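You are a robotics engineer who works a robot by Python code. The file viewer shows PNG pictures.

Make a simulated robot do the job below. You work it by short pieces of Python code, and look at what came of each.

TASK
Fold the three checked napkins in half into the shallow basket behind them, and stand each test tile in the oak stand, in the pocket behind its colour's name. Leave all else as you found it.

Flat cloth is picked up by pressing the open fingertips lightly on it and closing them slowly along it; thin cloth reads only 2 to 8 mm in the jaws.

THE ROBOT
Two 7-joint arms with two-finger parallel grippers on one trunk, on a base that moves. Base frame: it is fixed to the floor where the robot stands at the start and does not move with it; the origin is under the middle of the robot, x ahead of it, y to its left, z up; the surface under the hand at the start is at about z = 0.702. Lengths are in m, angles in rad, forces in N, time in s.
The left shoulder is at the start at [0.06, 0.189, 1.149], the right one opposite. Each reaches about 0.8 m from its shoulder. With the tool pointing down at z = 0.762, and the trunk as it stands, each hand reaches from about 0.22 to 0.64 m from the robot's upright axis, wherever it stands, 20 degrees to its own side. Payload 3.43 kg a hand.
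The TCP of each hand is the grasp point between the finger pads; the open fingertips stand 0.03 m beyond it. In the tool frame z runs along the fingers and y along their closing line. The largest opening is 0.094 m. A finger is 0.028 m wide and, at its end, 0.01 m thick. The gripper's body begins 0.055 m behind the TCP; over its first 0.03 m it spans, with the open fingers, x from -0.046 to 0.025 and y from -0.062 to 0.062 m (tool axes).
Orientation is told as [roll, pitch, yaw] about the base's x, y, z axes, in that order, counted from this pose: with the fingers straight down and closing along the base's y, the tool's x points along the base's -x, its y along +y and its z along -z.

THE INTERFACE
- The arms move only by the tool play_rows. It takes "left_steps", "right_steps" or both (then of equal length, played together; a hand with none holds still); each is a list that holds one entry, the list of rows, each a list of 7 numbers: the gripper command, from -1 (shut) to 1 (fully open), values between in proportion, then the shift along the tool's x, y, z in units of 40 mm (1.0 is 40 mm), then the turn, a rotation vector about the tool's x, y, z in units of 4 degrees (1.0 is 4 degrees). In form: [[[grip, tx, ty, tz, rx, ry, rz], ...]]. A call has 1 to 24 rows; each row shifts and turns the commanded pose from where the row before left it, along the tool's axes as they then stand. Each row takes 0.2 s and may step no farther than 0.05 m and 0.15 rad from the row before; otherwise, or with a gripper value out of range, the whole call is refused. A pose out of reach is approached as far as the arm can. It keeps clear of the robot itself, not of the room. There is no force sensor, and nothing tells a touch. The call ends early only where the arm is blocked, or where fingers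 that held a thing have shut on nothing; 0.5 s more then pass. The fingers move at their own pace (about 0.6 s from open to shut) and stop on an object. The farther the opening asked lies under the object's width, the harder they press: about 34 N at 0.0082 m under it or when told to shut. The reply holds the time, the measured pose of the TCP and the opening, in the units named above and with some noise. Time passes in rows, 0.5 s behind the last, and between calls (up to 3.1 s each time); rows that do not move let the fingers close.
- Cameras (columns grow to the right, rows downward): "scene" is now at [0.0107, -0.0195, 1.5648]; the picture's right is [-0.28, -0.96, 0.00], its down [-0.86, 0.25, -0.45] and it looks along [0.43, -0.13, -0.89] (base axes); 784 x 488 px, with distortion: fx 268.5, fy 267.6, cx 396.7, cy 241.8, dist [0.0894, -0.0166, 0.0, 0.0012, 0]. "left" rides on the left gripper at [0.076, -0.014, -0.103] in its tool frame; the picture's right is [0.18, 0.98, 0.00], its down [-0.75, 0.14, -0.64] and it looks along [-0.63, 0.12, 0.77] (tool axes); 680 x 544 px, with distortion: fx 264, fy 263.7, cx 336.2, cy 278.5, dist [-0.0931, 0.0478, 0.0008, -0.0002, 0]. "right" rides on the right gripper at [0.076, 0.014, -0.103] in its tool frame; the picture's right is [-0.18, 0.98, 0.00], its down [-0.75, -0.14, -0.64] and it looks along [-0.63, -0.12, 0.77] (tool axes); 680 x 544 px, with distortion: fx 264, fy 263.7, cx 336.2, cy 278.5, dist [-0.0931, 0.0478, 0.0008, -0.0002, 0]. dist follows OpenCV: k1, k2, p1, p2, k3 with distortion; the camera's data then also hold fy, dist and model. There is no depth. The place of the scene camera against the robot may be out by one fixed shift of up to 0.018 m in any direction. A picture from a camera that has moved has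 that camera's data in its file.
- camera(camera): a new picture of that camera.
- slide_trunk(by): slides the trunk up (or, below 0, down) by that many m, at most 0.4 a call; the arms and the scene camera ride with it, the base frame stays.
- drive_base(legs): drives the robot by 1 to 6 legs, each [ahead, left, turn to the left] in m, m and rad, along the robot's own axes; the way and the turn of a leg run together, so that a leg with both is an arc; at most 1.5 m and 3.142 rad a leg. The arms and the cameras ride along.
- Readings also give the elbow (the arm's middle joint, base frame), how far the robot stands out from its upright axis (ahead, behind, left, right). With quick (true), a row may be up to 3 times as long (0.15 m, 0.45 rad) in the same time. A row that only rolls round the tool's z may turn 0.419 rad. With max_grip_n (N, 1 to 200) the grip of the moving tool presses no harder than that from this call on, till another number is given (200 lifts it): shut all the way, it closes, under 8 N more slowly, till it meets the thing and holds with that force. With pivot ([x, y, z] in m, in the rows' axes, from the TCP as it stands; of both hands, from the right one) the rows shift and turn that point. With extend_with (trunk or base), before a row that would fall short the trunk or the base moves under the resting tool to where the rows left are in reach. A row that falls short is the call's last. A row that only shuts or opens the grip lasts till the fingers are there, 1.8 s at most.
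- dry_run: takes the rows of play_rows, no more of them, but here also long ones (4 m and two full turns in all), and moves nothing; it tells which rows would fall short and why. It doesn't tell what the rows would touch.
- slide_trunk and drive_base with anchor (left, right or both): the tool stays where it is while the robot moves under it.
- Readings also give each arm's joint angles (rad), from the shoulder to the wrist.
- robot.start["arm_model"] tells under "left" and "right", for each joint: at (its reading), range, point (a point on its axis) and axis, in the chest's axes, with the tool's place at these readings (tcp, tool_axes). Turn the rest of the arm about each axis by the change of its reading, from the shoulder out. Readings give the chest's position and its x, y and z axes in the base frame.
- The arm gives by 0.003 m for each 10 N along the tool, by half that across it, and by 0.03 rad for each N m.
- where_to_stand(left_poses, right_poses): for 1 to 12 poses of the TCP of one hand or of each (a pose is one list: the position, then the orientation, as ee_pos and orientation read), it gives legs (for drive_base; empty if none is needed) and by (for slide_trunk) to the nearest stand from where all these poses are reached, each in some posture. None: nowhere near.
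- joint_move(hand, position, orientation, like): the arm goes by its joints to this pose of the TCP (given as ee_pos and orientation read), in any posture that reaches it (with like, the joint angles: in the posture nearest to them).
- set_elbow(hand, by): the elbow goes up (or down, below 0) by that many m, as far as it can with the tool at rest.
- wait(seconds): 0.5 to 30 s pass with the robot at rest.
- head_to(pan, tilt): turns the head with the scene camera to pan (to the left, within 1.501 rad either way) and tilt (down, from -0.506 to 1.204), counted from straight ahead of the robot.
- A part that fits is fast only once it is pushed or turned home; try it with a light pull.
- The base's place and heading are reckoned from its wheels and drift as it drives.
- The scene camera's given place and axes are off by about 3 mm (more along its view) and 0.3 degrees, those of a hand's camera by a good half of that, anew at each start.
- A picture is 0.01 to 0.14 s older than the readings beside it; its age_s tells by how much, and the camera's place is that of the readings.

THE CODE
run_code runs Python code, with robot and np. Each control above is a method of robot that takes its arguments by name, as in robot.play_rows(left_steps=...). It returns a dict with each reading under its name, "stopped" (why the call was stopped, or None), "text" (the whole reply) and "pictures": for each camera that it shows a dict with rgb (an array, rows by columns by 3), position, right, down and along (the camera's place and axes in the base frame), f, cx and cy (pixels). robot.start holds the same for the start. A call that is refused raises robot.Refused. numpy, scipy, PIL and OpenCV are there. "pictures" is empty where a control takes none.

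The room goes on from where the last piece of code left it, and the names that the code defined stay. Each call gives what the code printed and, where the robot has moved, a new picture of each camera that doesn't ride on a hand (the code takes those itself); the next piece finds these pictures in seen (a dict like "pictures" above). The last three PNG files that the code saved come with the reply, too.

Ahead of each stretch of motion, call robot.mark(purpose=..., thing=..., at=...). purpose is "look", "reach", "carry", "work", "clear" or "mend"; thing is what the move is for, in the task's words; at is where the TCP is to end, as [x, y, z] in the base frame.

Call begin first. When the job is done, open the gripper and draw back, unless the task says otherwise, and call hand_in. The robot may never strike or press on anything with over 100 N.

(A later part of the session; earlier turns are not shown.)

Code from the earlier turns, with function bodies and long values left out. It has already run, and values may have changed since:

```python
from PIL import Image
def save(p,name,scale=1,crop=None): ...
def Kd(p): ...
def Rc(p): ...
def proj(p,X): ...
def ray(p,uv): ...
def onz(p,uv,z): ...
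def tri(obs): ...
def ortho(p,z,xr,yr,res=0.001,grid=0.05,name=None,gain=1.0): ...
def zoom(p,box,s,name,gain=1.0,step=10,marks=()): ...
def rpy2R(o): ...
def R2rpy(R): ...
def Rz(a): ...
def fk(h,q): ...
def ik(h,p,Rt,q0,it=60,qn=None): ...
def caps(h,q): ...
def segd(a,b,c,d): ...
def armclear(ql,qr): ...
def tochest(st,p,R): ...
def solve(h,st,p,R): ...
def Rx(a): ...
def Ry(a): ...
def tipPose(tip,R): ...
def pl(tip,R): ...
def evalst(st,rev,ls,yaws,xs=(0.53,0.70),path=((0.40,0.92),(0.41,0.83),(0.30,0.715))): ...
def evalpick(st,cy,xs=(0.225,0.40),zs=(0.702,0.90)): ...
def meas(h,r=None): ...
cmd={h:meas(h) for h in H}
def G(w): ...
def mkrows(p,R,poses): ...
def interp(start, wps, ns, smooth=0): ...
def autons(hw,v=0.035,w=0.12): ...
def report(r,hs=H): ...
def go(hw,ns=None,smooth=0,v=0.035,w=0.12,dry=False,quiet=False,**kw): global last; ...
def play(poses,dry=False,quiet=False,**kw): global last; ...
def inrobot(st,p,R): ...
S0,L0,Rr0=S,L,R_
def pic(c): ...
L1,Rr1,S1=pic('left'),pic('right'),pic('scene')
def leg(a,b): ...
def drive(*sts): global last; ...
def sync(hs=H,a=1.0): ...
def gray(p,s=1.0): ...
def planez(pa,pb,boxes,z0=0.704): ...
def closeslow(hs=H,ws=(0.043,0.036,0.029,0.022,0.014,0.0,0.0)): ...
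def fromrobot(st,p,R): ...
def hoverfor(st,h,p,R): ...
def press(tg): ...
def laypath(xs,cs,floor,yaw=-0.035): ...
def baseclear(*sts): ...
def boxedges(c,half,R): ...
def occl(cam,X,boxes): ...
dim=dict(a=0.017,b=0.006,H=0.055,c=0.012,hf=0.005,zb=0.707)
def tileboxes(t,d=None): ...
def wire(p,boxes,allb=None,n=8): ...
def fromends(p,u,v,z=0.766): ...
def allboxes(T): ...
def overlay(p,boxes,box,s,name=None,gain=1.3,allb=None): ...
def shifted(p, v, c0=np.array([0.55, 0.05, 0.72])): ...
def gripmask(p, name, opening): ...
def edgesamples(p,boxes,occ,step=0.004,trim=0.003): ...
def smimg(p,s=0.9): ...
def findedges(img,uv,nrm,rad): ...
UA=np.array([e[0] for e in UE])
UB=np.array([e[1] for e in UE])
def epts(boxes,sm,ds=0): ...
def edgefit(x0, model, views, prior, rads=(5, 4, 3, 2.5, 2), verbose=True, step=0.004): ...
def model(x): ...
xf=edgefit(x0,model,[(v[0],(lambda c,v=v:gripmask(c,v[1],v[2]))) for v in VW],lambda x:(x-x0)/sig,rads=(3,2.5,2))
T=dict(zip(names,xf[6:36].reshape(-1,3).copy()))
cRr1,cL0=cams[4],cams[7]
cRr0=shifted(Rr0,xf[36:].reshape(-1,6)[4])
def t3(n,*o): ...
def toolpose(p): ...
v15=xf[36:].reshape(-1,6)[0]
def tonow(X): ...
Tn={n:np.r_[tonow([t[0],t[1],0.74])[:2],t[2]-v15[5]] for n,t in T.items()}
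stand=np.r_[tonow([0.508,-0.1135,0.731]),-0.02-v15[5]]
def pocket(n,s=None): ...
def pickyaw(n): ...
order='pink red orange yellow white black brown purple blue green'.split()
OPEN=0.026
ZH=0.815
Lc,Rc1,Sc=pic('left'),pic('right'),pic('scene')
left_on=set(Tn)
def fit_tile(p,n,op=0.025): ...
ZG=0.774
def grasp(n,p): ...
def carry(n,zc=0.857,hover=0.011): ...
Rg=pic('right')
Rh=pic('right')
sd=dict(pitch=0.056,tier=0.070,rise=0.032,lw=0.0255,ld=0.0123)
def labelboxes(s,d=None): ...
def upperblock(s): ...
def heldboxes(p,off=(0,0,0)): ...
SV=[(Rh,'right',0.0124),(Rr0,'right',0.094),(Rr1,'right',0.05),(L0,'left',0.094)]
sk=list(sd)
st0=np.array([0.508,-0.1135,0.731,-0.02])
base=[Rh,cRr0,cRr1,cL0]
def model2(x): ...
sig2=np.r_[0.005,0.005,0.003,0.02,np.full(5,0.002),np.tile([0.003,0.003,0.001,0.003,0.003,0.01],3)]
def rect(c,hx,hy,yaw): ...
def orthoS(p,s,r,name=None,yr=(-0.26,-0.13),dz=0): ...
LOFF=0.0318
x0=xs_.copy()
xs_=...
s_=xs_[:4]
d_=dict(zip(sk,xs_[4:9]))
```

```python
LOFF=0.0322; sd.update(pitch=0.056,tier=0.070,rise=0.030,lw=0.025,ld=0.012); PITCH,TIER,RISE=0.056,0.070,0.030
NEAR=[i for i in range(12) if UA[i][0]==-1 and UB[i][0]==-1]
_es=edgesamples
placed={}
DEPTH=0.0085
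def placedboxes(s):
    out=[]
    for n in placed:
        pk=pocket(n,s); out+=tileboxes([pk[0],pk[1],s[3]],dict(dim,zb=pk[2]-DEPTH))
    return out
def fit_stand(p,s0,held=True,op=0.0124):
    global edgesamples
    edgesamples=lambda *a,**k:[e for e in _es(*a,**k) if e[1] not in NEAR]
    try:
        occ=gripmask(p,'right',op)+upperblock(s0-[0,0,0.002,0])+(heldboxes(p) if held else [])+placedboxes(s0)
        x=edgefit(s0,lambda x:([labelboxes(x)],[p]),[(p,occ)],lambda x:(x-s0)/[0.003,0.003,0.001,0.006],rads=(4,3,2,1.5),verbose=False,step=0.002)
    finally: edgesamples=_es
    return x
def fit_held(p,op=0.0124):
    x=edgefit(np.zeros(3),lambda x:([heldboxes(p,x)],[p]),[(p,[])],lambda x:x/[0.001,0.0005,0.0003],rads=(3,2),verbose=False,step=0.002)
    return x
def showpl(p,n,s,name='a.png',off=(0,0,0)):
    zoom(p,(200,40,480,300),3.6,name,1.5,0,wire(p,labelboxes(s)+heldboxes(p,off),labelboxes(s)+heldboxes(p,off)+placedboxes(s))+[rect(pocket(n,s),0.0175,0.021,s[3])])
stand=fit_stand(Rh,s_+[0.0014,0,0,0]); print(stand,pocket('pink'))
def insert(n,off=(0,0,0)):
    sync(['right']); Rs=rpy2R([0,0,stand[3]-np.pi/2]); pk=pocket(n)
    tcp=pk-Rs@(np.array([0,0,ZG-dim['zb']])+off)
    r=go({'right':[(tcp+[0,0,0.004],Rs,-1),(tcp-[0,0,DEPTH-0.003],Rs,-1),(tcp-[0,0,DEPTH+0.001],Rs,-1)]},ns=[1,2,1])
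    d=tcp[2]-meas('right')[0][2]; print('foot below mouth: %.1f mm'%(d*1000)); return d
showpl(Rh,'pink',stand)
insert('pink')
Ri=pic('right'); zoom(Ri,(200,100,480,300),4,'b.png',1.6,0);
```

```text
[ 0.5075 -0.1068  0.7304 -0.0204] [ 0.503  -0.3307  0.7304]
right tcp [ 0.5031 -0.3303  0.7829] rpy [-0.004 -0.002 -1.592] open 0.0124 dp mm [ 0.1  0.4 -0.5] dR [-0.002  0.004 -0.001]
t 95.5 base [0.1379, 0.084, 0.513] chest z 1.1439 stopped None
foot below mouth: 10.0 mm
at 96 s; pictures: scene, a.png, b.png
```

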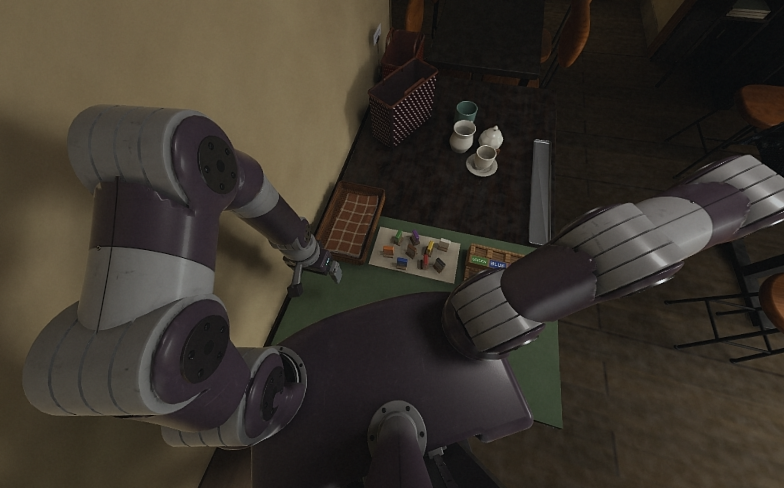

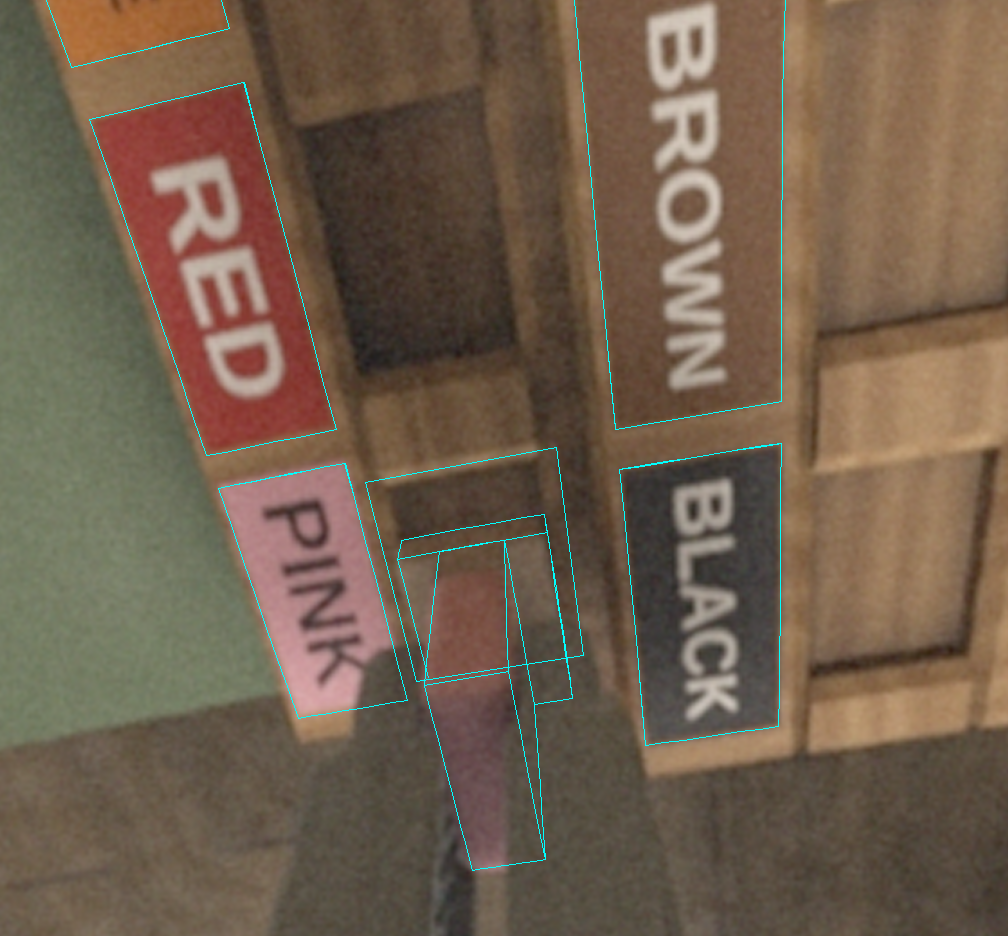

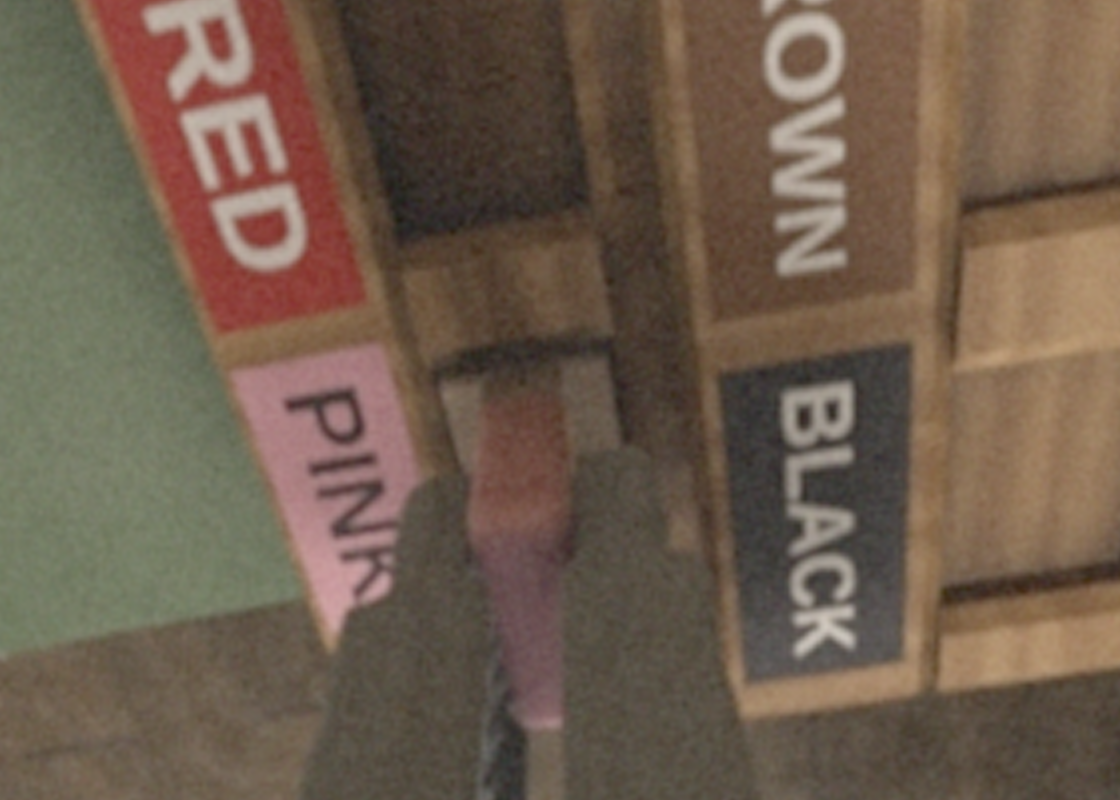

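```python
p,R=cmd['right']
r=go({'right':[(p-[0,0,0.0035],R,-1)]},ns=[1])
Ri2=pic('right'); print(fit_held(Ri),fit_held(Ri2),fit_held(Rh))
zoom(Ri2,(200,100,480,300),4,'b.png',1.6,0);
```

```text
right tcp [ 0.5032 -0.3303  0.7821] rpy [-0.004 -0.002 -1.592] open 0.0124 dp mm [0.2 0.4 2.2] dR [-0.002  0.004 -0.001]
t 96.0 base [0.1379, 0.084, 0.513] chest z 1.144 stopped None
[ 0.001  -0.0003  0.0001] [-0.0008 -0.0004  0.    ] [-0.0002 -0.0006 -0.0001]
at 96 s; pictures: scene, b.png
```

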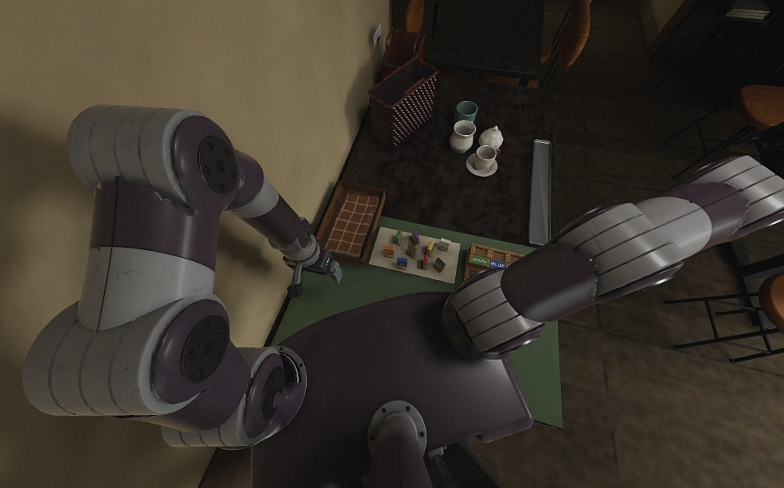

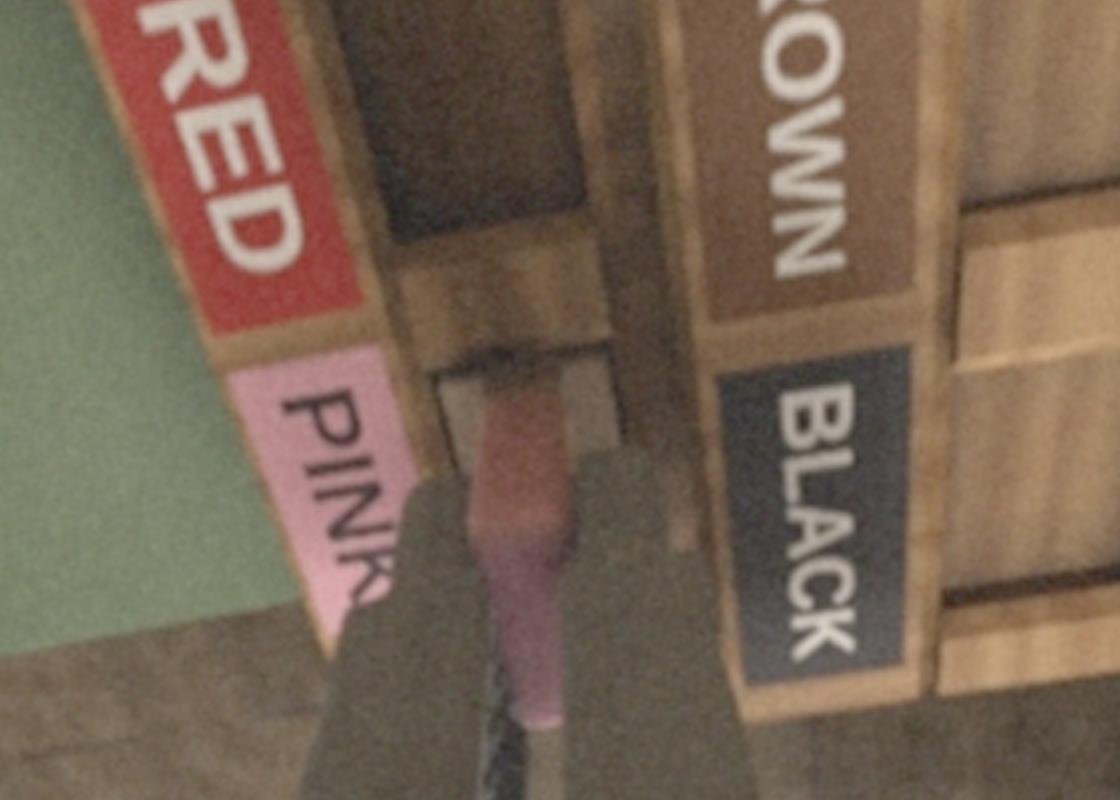

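```python
DEPTH=0.0105
def release_to(n,nx):
    p,R=cmd['right']; zup=pocket(n)[2]-DEPTH+dim['H']+0.03+0.018
    robot.mark(purpose='clear',thing=n+' test tile',at=[float(p[0]),float(p[1]),float(zup)])
    play({'right':[[p+[0,0,0.001],R,G(0.020)]]},quiet=True); placed[n]=1
    p=cmd['right'][0]
    wps=[(p+[0,0,0.012],R,G(0.020)),(np.r_[p[:2],zup],R,G(0.020))]
    if nx is None: return wps
    Rk=rpy2R([0,0,pickyaw(nx)]); xy=Tn[nx][:2]; u=xy-p[:2]; u/=np.linalg.norm(u)
    robot.mark(purpose='reach',thing=nx+' test tile',at=[float(xy[0]),float(xy[1]),ZG])
    zm=max(zup,0.83)
    wps+=[(np.r_[p[:2]+0.04*u,zm+0.004],R,G(OPEN)),(np.r_[xy-0.015*u,0.825],Rk,G(OPEN)),(np.r_[xy,ZH],Rk,G(OPEN))]
    ns=autons({'right':wps},0.042,0.14); ns[1]=1 if zup-p[2]-0.012<0.035 else 2
    return go({'right':wps},ns=ns)
release_to('pink','red')
Rc1=pic('right'); Lc=pic('left')
overlay(Rc1,[b for k in left_on for b in tileboxes(Tn[k])],(120,40,540,340),2.8,'r.png');
```

```text
right tcp [0.5116 0.0545 0.8157] rpy [0.    0.005 0.183] open 0.0264 dp mm [2.  0.8 0.7] dR [-0.001  0.005 -0.005]
t 101.0 base [0.1379, 0.084, 0.513] chest z 1.1477 stopped None
at 101 s; pictures: scene, r.png
```

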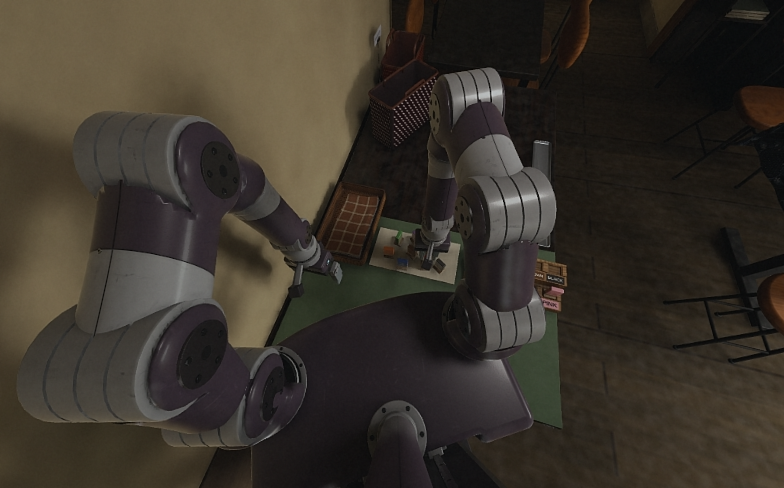

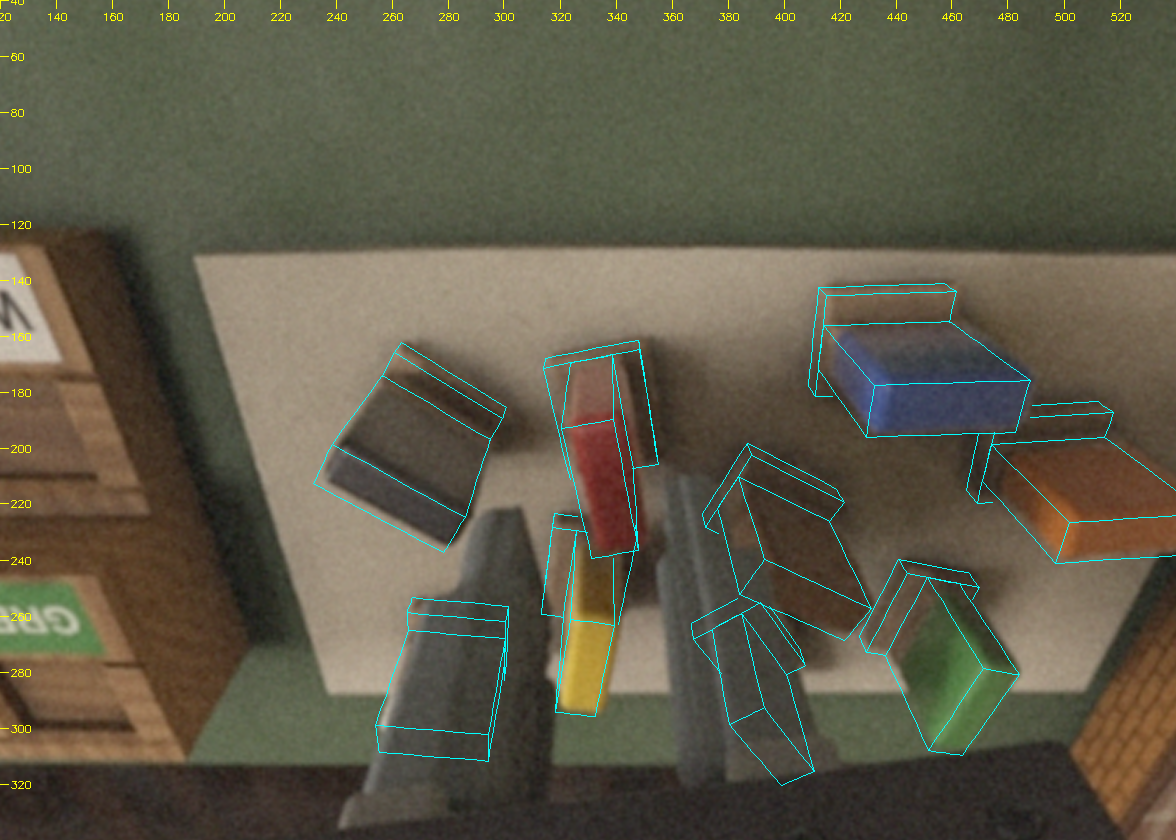

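```python
def fingerclear(n,op,others):
    t=Tn[n]; m=9
    g=np.stack(np.meshgrid(np.linspace(op/2,op/2+0.017,6),np.linspace(-0.014,0.014,8)),-1).reshape(-1,2)
    Q=np.vstack([g,g*[-1,1]])@Rz(t[2])[:2,:2].T+t[:2]
    for k in others:
        if k==n: continue
        o=Tn[k]; q=np.abs((Q-o[:2])@Rz(o[2])[:2,:2])-[0.0062,0.0165]
        m=min(m,np.linalg.norm(np.maximum(q,0),axis=1).min())
    return m
for i,n in enumerate(order[1:],1): print(n,round(fingerclear(n,0.0265,order[i:]),4),end='; ')
def pick_and_carry(n,p):
    global stand,Rh
    grasp(n,p); carry(n)
    Rh=pic('right'); s=fit_stand(Rh,stand); print('stand',s,'delta',s-stand,'held',fit_held(Rh)); stand=s
    print('pocket - tcp',pocket(n)-toolpose(Rh)[0]); showpl(Rh,n,stand)
pick_and_carry('red',Rc1)
```

```text
red 0.0022; orange 0.0112; yellow 0.0131; white 0.0346; black 0.0668; brown 0.0041; purple 0.0152; blue 0.044; green 9; red fit [ 0.5079  0.0556 -1.3745] delta [-0.0017  0.0019  0.0081]
right tcp [0.507  0.0547 0.7733] rpy [ 0.    -0.005  0.199] open 0.0124 dp mm [-0.9 -0.9 -0.7] dR [ 0.001 -0.005  0.003]
t 103.9 base [0.1379, 0.084, 0.513] chest z 1.1477 stopped None
right tcp [ 0.5038 -0.2761  0.8024] rpy [ 0.     0.    -1.592] open 0.0124 dp mm [-0.3 -1.4 -1.5] dR [ 0.     0.    -0.001]
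t 108.2 base [0.1379, 0.084, 0.513] chest z 1.1478 stopped None
stand [ 0.5071 -0.1074  0.7309 -0.0197] delta [-0.0005 -0.0006  0.0005  0.0007] held [-0.0012 -0.0006  0.    ]
pocket - tcp [ 0.0001  0.0005 -0.0714]
at 108 s; pictures: scene, a.png
```

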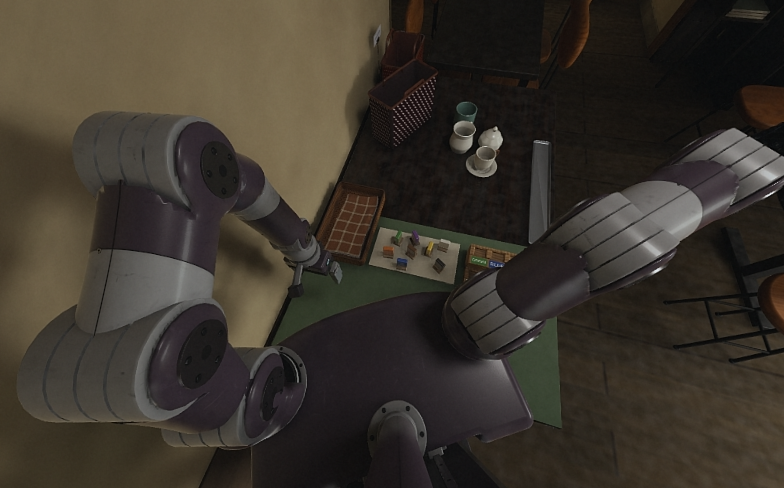

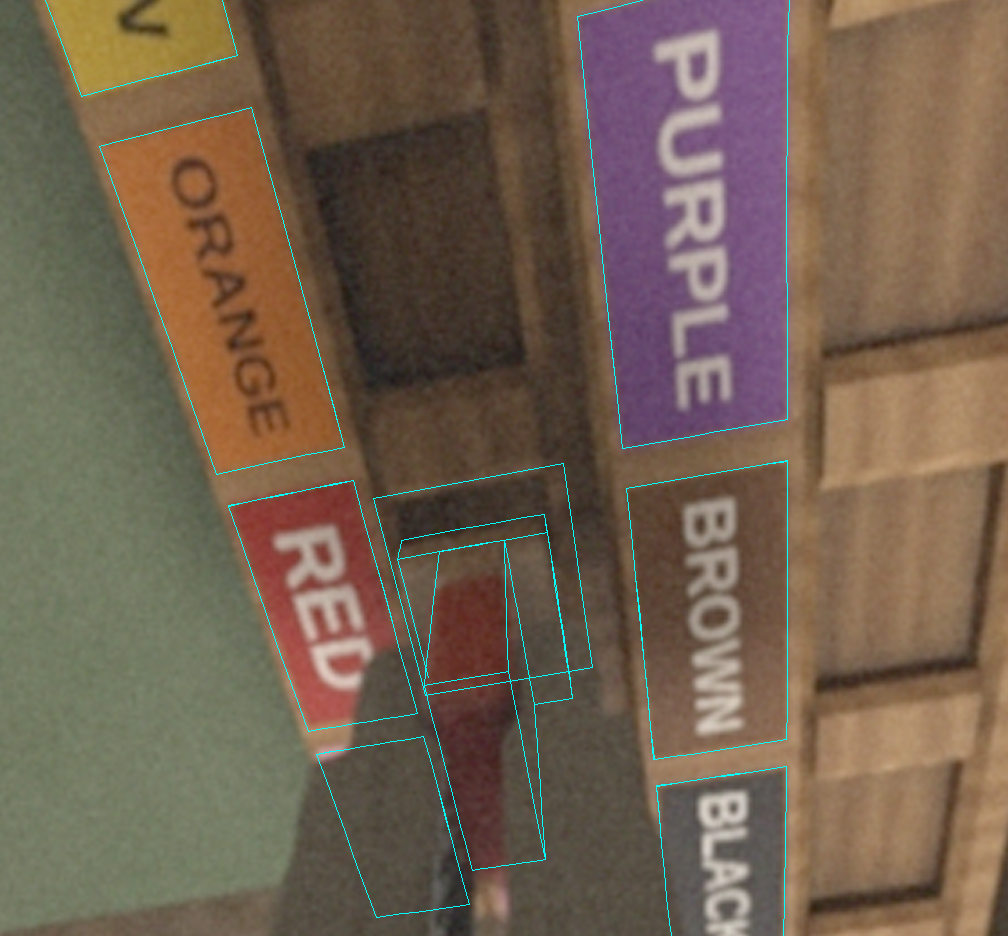

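```python
def insert(n,off=(0,0,0)):
    sync(['right']); Rs=rpy2R([0,0,stand[3]-np.pi/2]); pk=pocket(n)
    tcp=pk-Rs@(np.array([0,0,ZG-dim['zb']])+off)
    r=go({'right':[(tcp+[0,0,0.003],Rs,-1),(tcp-[0,0,DEPTH-0.002],Rs,-1),(tcp-[0,0,DEPTH+0.002],Rs,-1)]},ns=[1,2,1])
    d=tcp[2]-meas('right')[0][2]; print('foot below mouth: %.1f mm'%(d*1000)); return d
def place_and_next(n,nx):
    global Rc1,Ri
    off=np.clip(fit_held(Rh),-0.002,0.002)*[0.7,0.5,0]
    d=insert(n,off); Ri=pic('right'); a=zoom(Ri,(200,100,480,300),2.5,None,1.6,0)
    assert d>0.0085,'not seated'
    if nx is None: Image.fromarray(a).save('r.png'); return
    release_to(n,nx); Rc1=pic('right')
    b=overlay(Rc1,[b for k in left_on for b in tileboxes(Tn[k])],(200,100,480,300),2.5)
    Image.fromarray(np.hstack([a,b])).save('r.png')
place_and_next('red','orange')
```

```text
right tcp [ 0.5039 -0.2744  0.7811] rpy [ 0.     0.    -1.592] open 0.0124 dp mm [-0.2  0.1  0.2] dR [ 0.     0.    -0.001]
t 109.4 base [0.1379, 0.084, 0.513] chest z 1.1447 stopped None
foot below mouth: 12.3 mm
right tcp [0.5191 0.1816 0.8156] rpy [-0.002 -0.002 -1.483] open 0.0264 dp mm [-0.9  1.1  0.6] dR [-0.002  0.002 -0.001]
t 113.3 base [0.1379, 0.084, 0.513] chest z 1.1465 stopped None
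at 113 s; pictures: scene, r.png
```

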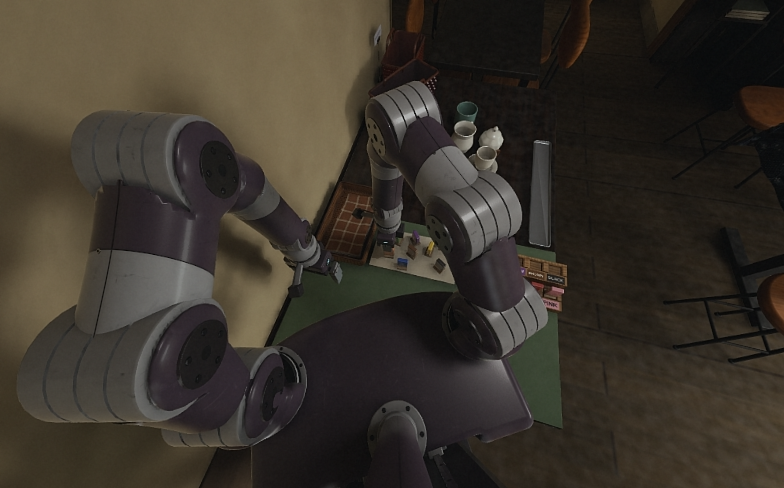

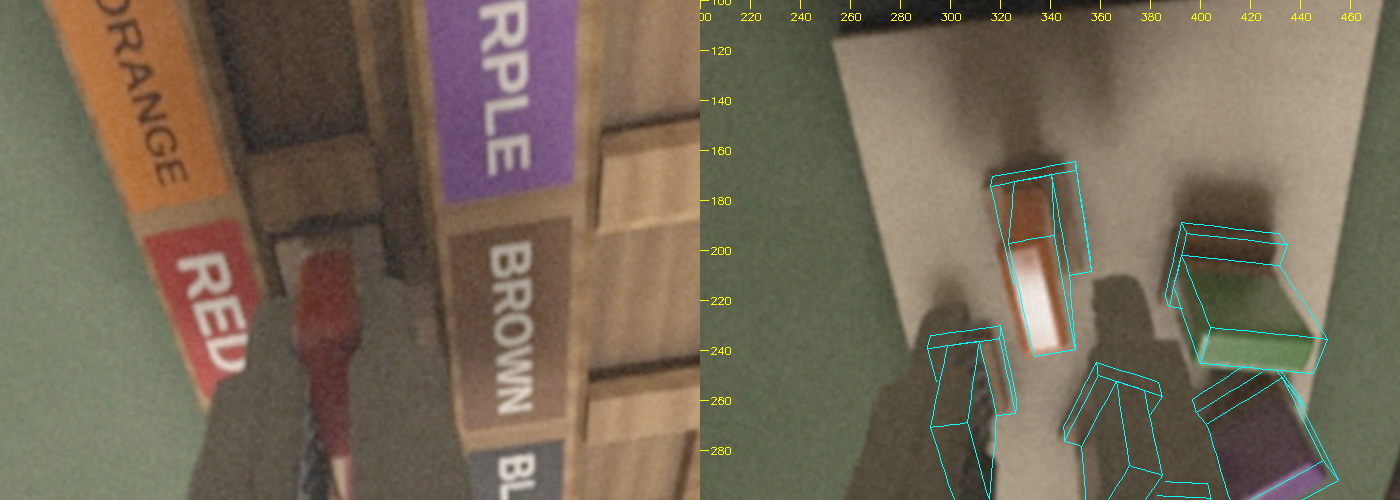

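```python
_grasp=grasp
def grasp(n,p):
    global zg_off
    _grasp(n,p); zg_off=meas('right')[0][2]-ZG
def place_and_next(n,nx):
    global Rc1,Ri
    off=np.clip(fit_held(Rh),-0.002,0.002)*[0.7,0.5,0]+[0,0,zg_off]
    d=insert(n,off); Ri=pic('right'); a=zoom(Ri,(200,100,480,300),2.5,None,1.6,0)
    Image.fromarray(a).save('r.png')
    assert d>0.0085,'not seated'
    if nx is None: return
    release_to(n,nx); Rc1=pic('right')
    b=overlay(Rc1,[b for k in left_on for b in tileboxes(Tn[k])],(200,100,480,300),2.5)
    Image.fromarray(np.hstack([a,b])).save('r.png')
pick_and_carry('orange',Rc1)
```

```text
orange fit [0.5174 0.182  0.0599] delta [-0.0026  0.0014 -0.0285]
right tcp [0.5173 0.1817 0.7742] rpy [ 0.     0.003 -1.51 ] open 0.0124 dp mm [-0.1 -0.3  0.2] dR [0.003 0.    0.001]
t 116.5 base [0.1379, 0.084, 0.513] chest z 1.1465 stopped None
right tcp [ 0.5057 -0.22    0.8029] rpy [ 0.004  0.005 -1.592] open 0.0124 dp mm [ 0.8 -0.7 -1.5] dR [ 0.005 -0.004 -0.002]
t 120.7 base [0.1379, 0.084, 0.513] chest z 1.1464 stopped None
stand [ 0.5067 -0.1079  0.7307 -0.0198] delta [-0.0004 -0.0005 -0.0002 -0.0001] held [-0.0004  0.      0.0001]
pocket - tcp [-0.0013 -0.     -0.0722]
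at 121 s; pictures: scene, a.png
```

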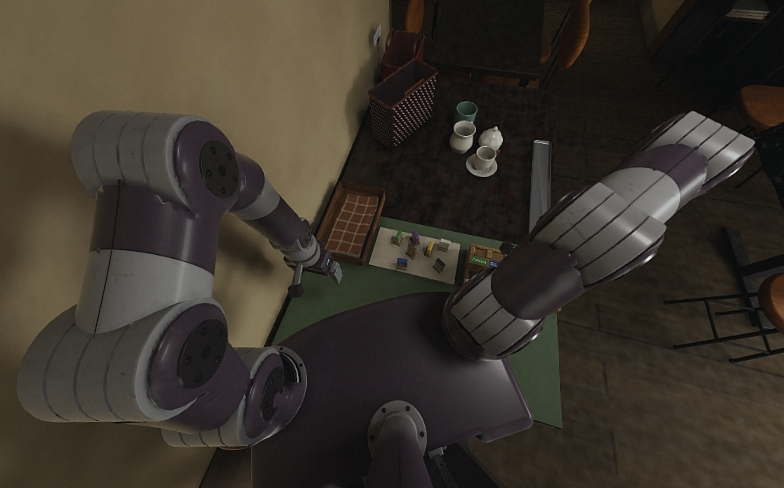

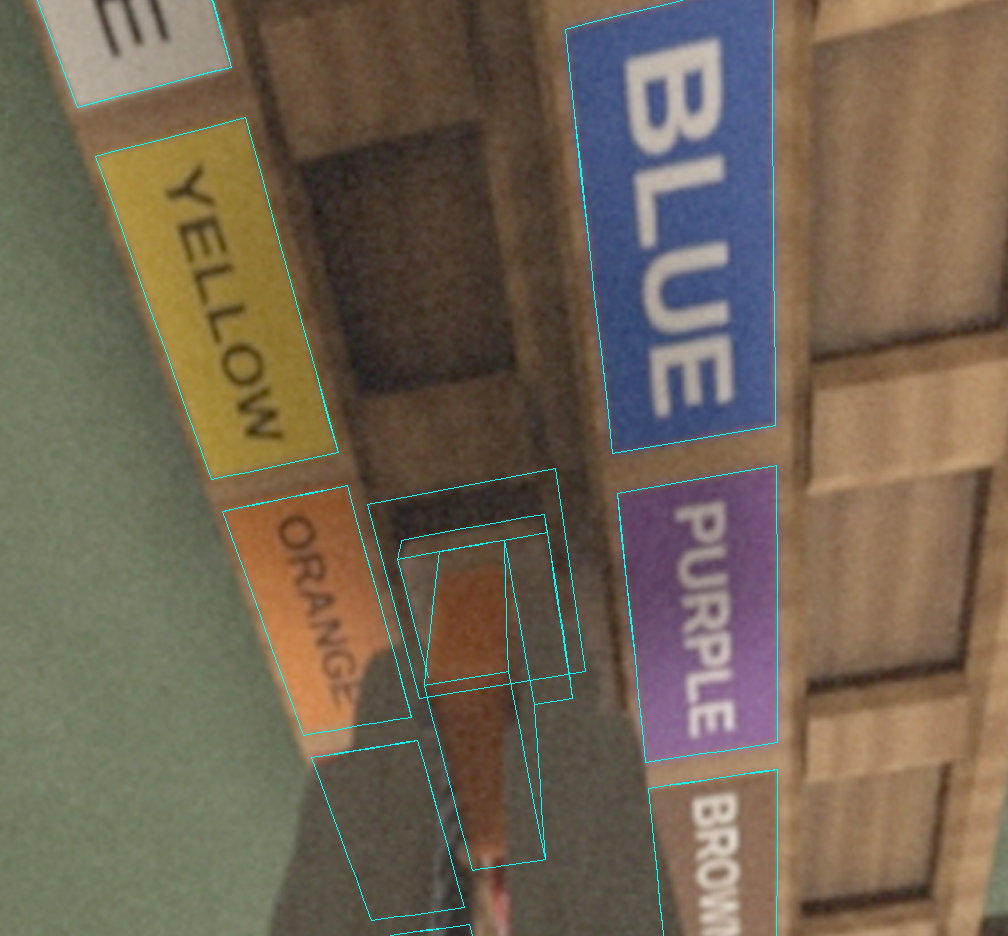

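```python
place_and_next('orange','yellow')
```

```text
right tcp [ 0.504  -0.2193  0.7864] rpy [-0.003  0.    -1.588] open 0.0124 dp mm [-0.4  0.3  5.4] dR [0.    0.003 0.003]
t 122.0 base [0.1379, 0.084, 0.513] chest z 1.1468 stopped None
foot below mouth: 7.1 mm
Traceback (most recent call last):
  File "code60", line 1, in <module>
    place_and_next('orange','yellow')
    ~~~~~~~~~~~~~~^^^^^^^^^^^^^^^^^^^
  File "code59", line 11, in place_and_next
    assert d>0.0085,'not seated'
           ^^^^^^^^
AssertionError: not seated
at 122 s; pictures: scene, r.png
```

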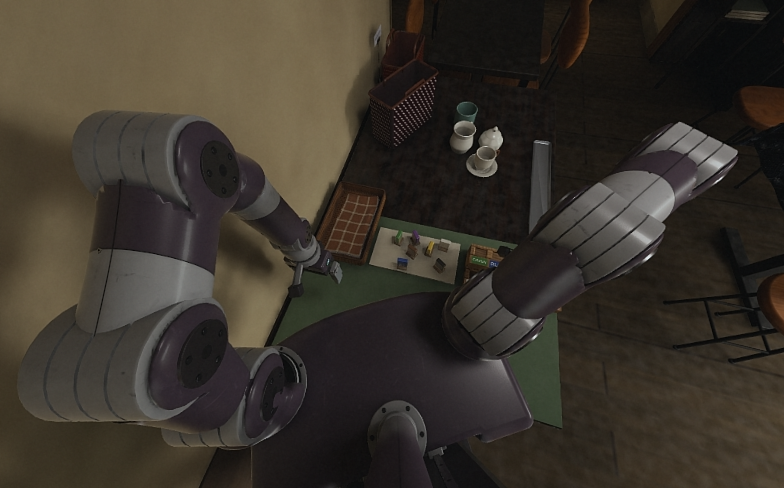

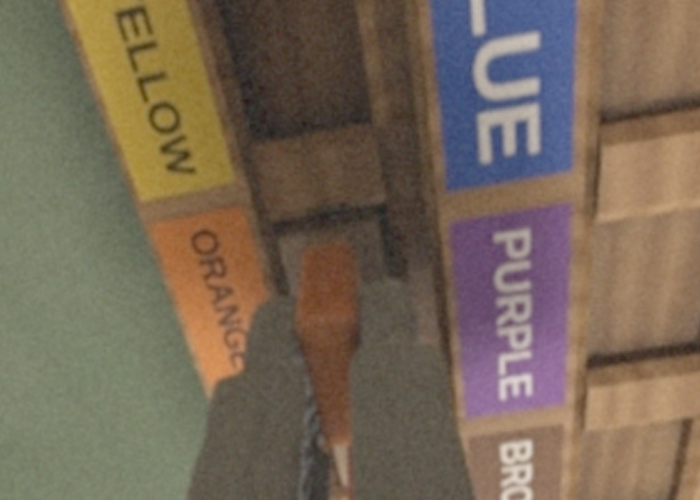

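```python
Ro=pic('right'); s=fit_stand(Ro,stand); print(s,s-stand); t,Rt=toolpose(Ro); print(pocket('orange',s)-t,fit_held(Ro))
sp=fit_stand(Ri2,stand); print('pink',pocket('pink',sp)-toolpose(Ri2)[0])
a=zoom(Ro,(285,160,385,300),6.5,None,2.0,10); b=zoom(Ri2,(285,160,385,300),6.5,None,2.0,10)
Image.fromarray(np.hstack([a,b])).save('a.png')
a=zoom(Ro,(285,160,385,300),6.5,None,2.0,10,wire(Ro,heldboxes(Ro))+[rect(pocket('orange',s),0.0175,0.0215,s[3]),rect(pocket('orange',s)-[0,0,0.004],0.0145,0.018,s[3])])
b=zoom(Ri2,(285,160,385,300),6.5,None,2.0,10,wire(Ri2,heldboxes(Ri2))+[rect(pocket('pink',sp),0.0175,0.0215,s[3]),rect(pocket('pink',sp)-[0,0,0.004],0.0145,0.018,s[3])])
Image.fromarray(np.hstack([a,b])).save('b.png')
```

```text
[ 0.5071 -0.1078  0.7306 -0.0206] [ 0.0004  0.0001 -0.0001 -0.0008]
[ 0.0007 -0.0007 -0.0557] [0.0009 0.0001 0.0001]
pink [-0.0004 -0.0012 -0.0514]
at 122 s; pictures: a.png, b.png
```

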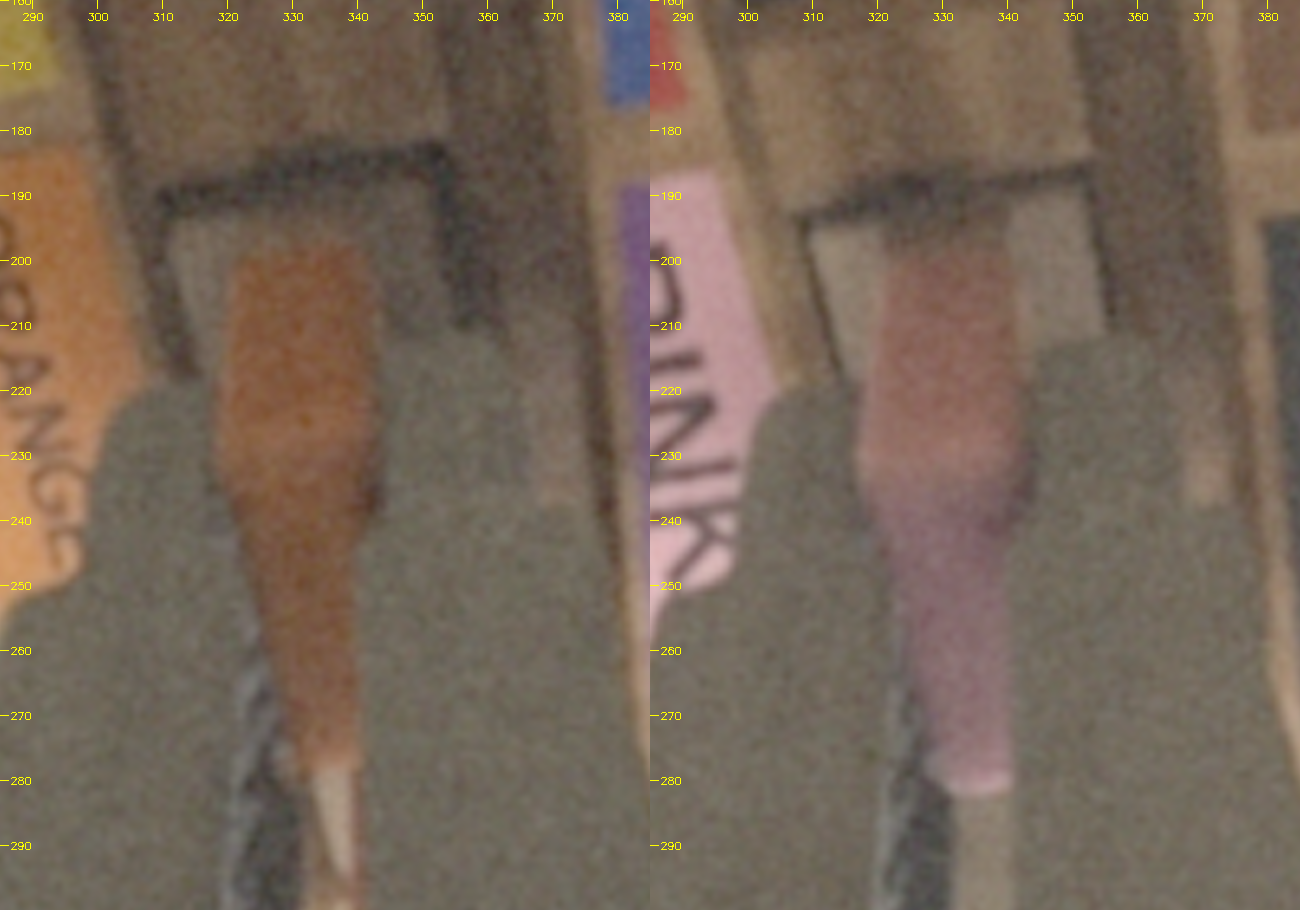

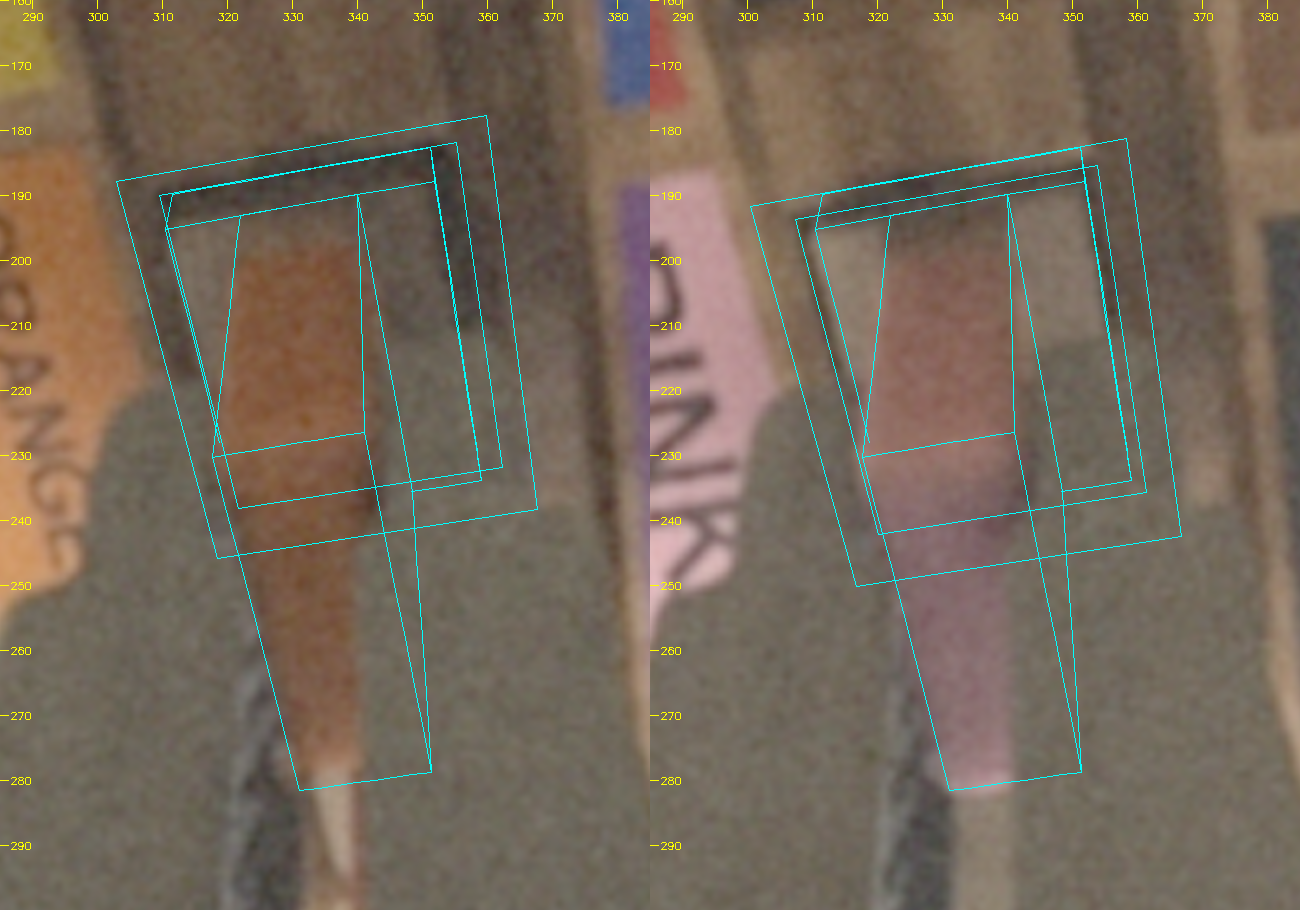

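```python
robot.mark(purpose='mend',thing='orange test tile',at=[0.505,-0.221,0.782])
p,R=cmd['right']; sh=np.array([0.0011,-0.0016,0])
r=go({'right':[(p+sh+[0,0,0.005],R,-1),(p+sh,R,-1)]},ns=[1,2])
print('foot below mouth',(pocket('orange')[2]+ZG-dim['zb']+zg_off-meas('right')[0][2])*1000)
Ro=pic('right'); zoom(Ro,(260,140,420,300),6,'a.png',2.0,0);
```

```text
right tcp [ 0.5042 -0.2197  0.7862] rpy [-0.005  0.004 -1.588] open 0.0124 dp mm [-1.3  1.5  5.2] dR [0.004 0.005 0.003]
t 123.0 base [0.1379, 0.084, 0.513] chest z 1.1467 stopped None
foot below mouth 7.263179078707327
at 123 s; pictures: scene, a.png
```

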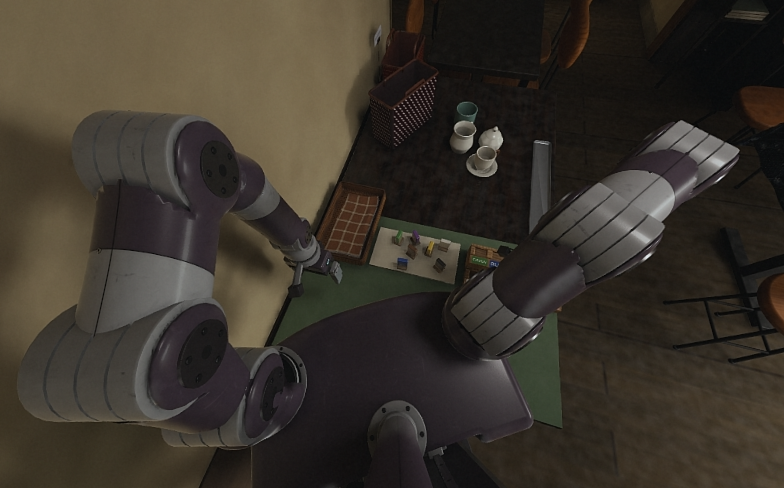

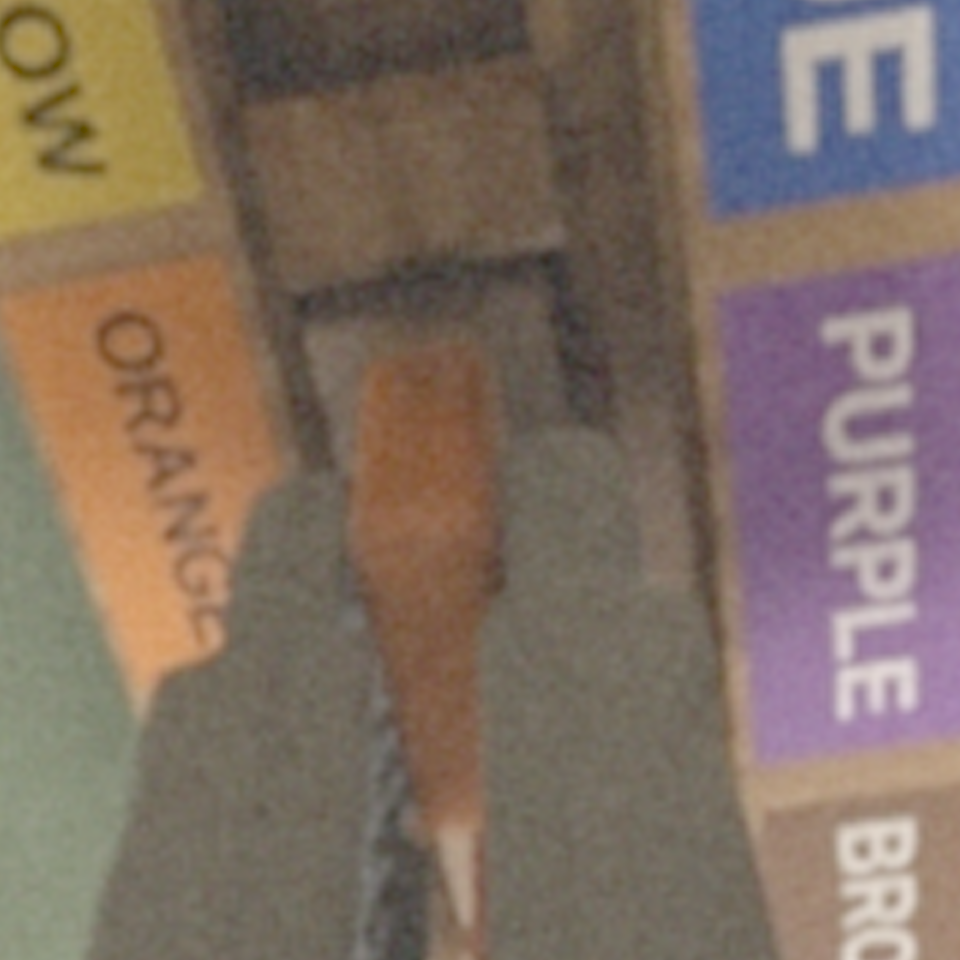

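```python
p,R=cmd['right']
r=go({'right':[(np.r_[p[:2],0.7895],R,-1)]},ns=[2])
Ro2=pic('right'); s=fit_stand(Ro2,stand); print(s); t,Rt=toolpose(Ro2); print(pocket('orange',s)-t,fit_held(Ro2))
def avgpic(c,n=6):
    A=[pic(c) for i in range(n)]; q=dict(A[0]); q['rgb']=np.mean([np.asarray(a['rgb'],float) for a in A],0); return q
Ro2=avgpic('right')
a=zoom(Ro2,(285,160,385,300),6.5,None,2.0,10)
b=zoom(Ro2,(285,160,385,300),6.5,None,2.0,10,wire(Ro2,heldboxes(Ro2))+[rect(pocket('orange',s),0.0175,0.0215,s[3]),rect(pocket('orange',s)-[0,0,0.004],0.0145,0.018,s[3])])
Image.fromarray(np.hstack([a,b])).save('b.png')
```

```text
right tcp [ 0.5049 -0.2201  0.7886] rpy [-0.005  0.009 -1.588] open 0.0124 dp mm [-0.6  1.1 -0.9] dR [0.009 0.005 0.003]
t 123.8 base [0.1379, 0.084, 0.513] chest z 1.1465 stopped None
[ 0.5068 -0.1079  0.7309 -0.0201]
[-0.0001  0.     -0.0574] [-0.0002 -0.0001  0.0002]
at 124 s; pictures: scene, b.png
```

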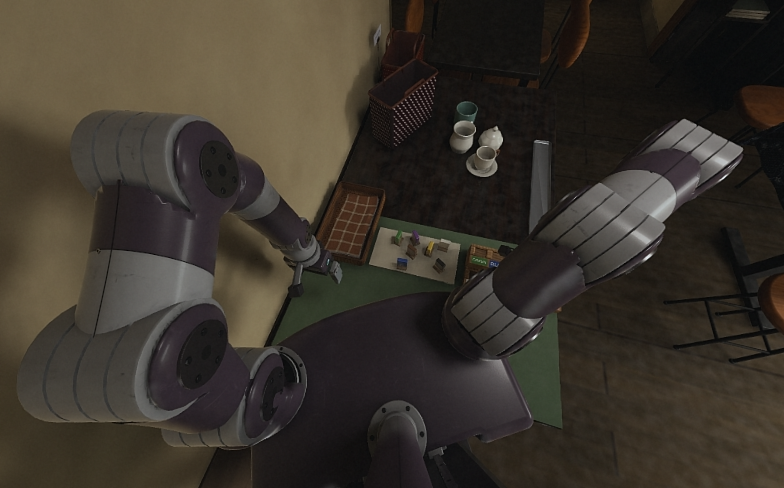

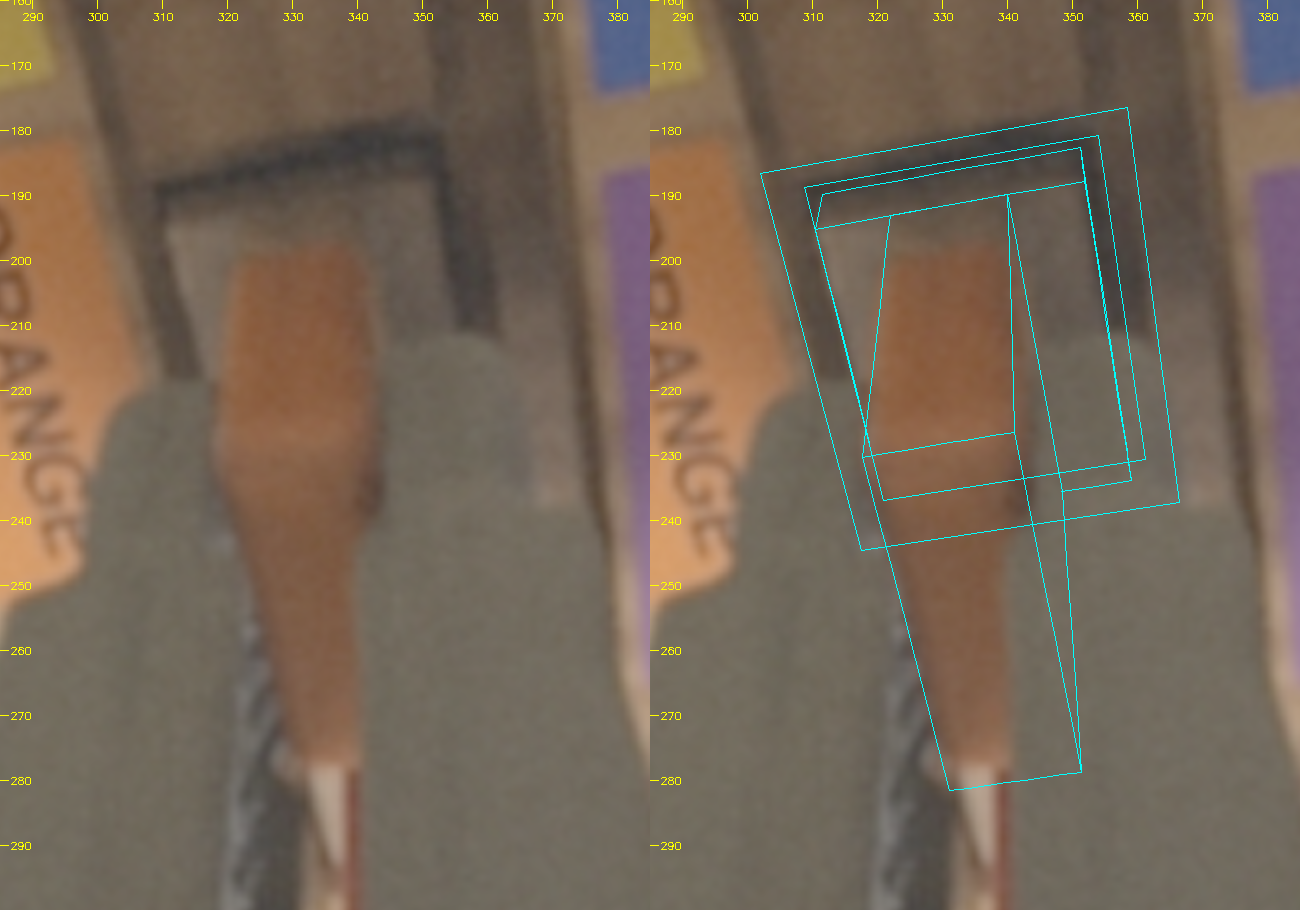

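```python
# height of the tiles as seen from the hover before the grasp
ks=['orange','green','purple']; p=Rc1
x0=np.r_[0,0,0,0.]; x0[:2]=[-0.002,0.001]
T0={k:np.r_[tonow([T[k][0],T[k][1],0.74])[:2],T[k][2]-v15[5]] for k in T}
def m3(x): return [[b for k in ks for b in tileboxes(T0[k]+[x[0],x[1],x[3]],dict(dim,zb=dim['zb']+x[2]))]],[p]
x=edgefit(x0,m3,[(p,gripmask(p,'right',0.0264))],lambda x:(x-x0)/[0.004,0.004,0.005,0.02],rads=(4,3,2,1.5),step=0.002); print('hover offset',x)
overlay(p,m3(x)[0][0],(280,140,480,320),6,'a.png')
ims=[zoom(q,(300,175,365,295),5,None,2.0,10,wire(q,heldboxes(q))) for q in (Rg,Ri2,Ri,Ro2)]
ims2=[zoom(q,(300,175,365,295),5,None,2.0,10) for q in (Rg,Ri2,Ri,Ro2)]
Image.fromarray(np.vstack([np.hstack(ims),np.hstack(ims2)])).save('b.png')
```

```text
rms 0.4660192152849599 407
hover offset [-0.0027 -0.0008 -0.0004  0.0092]
at 124 s; pictures: a.png, b.png
```

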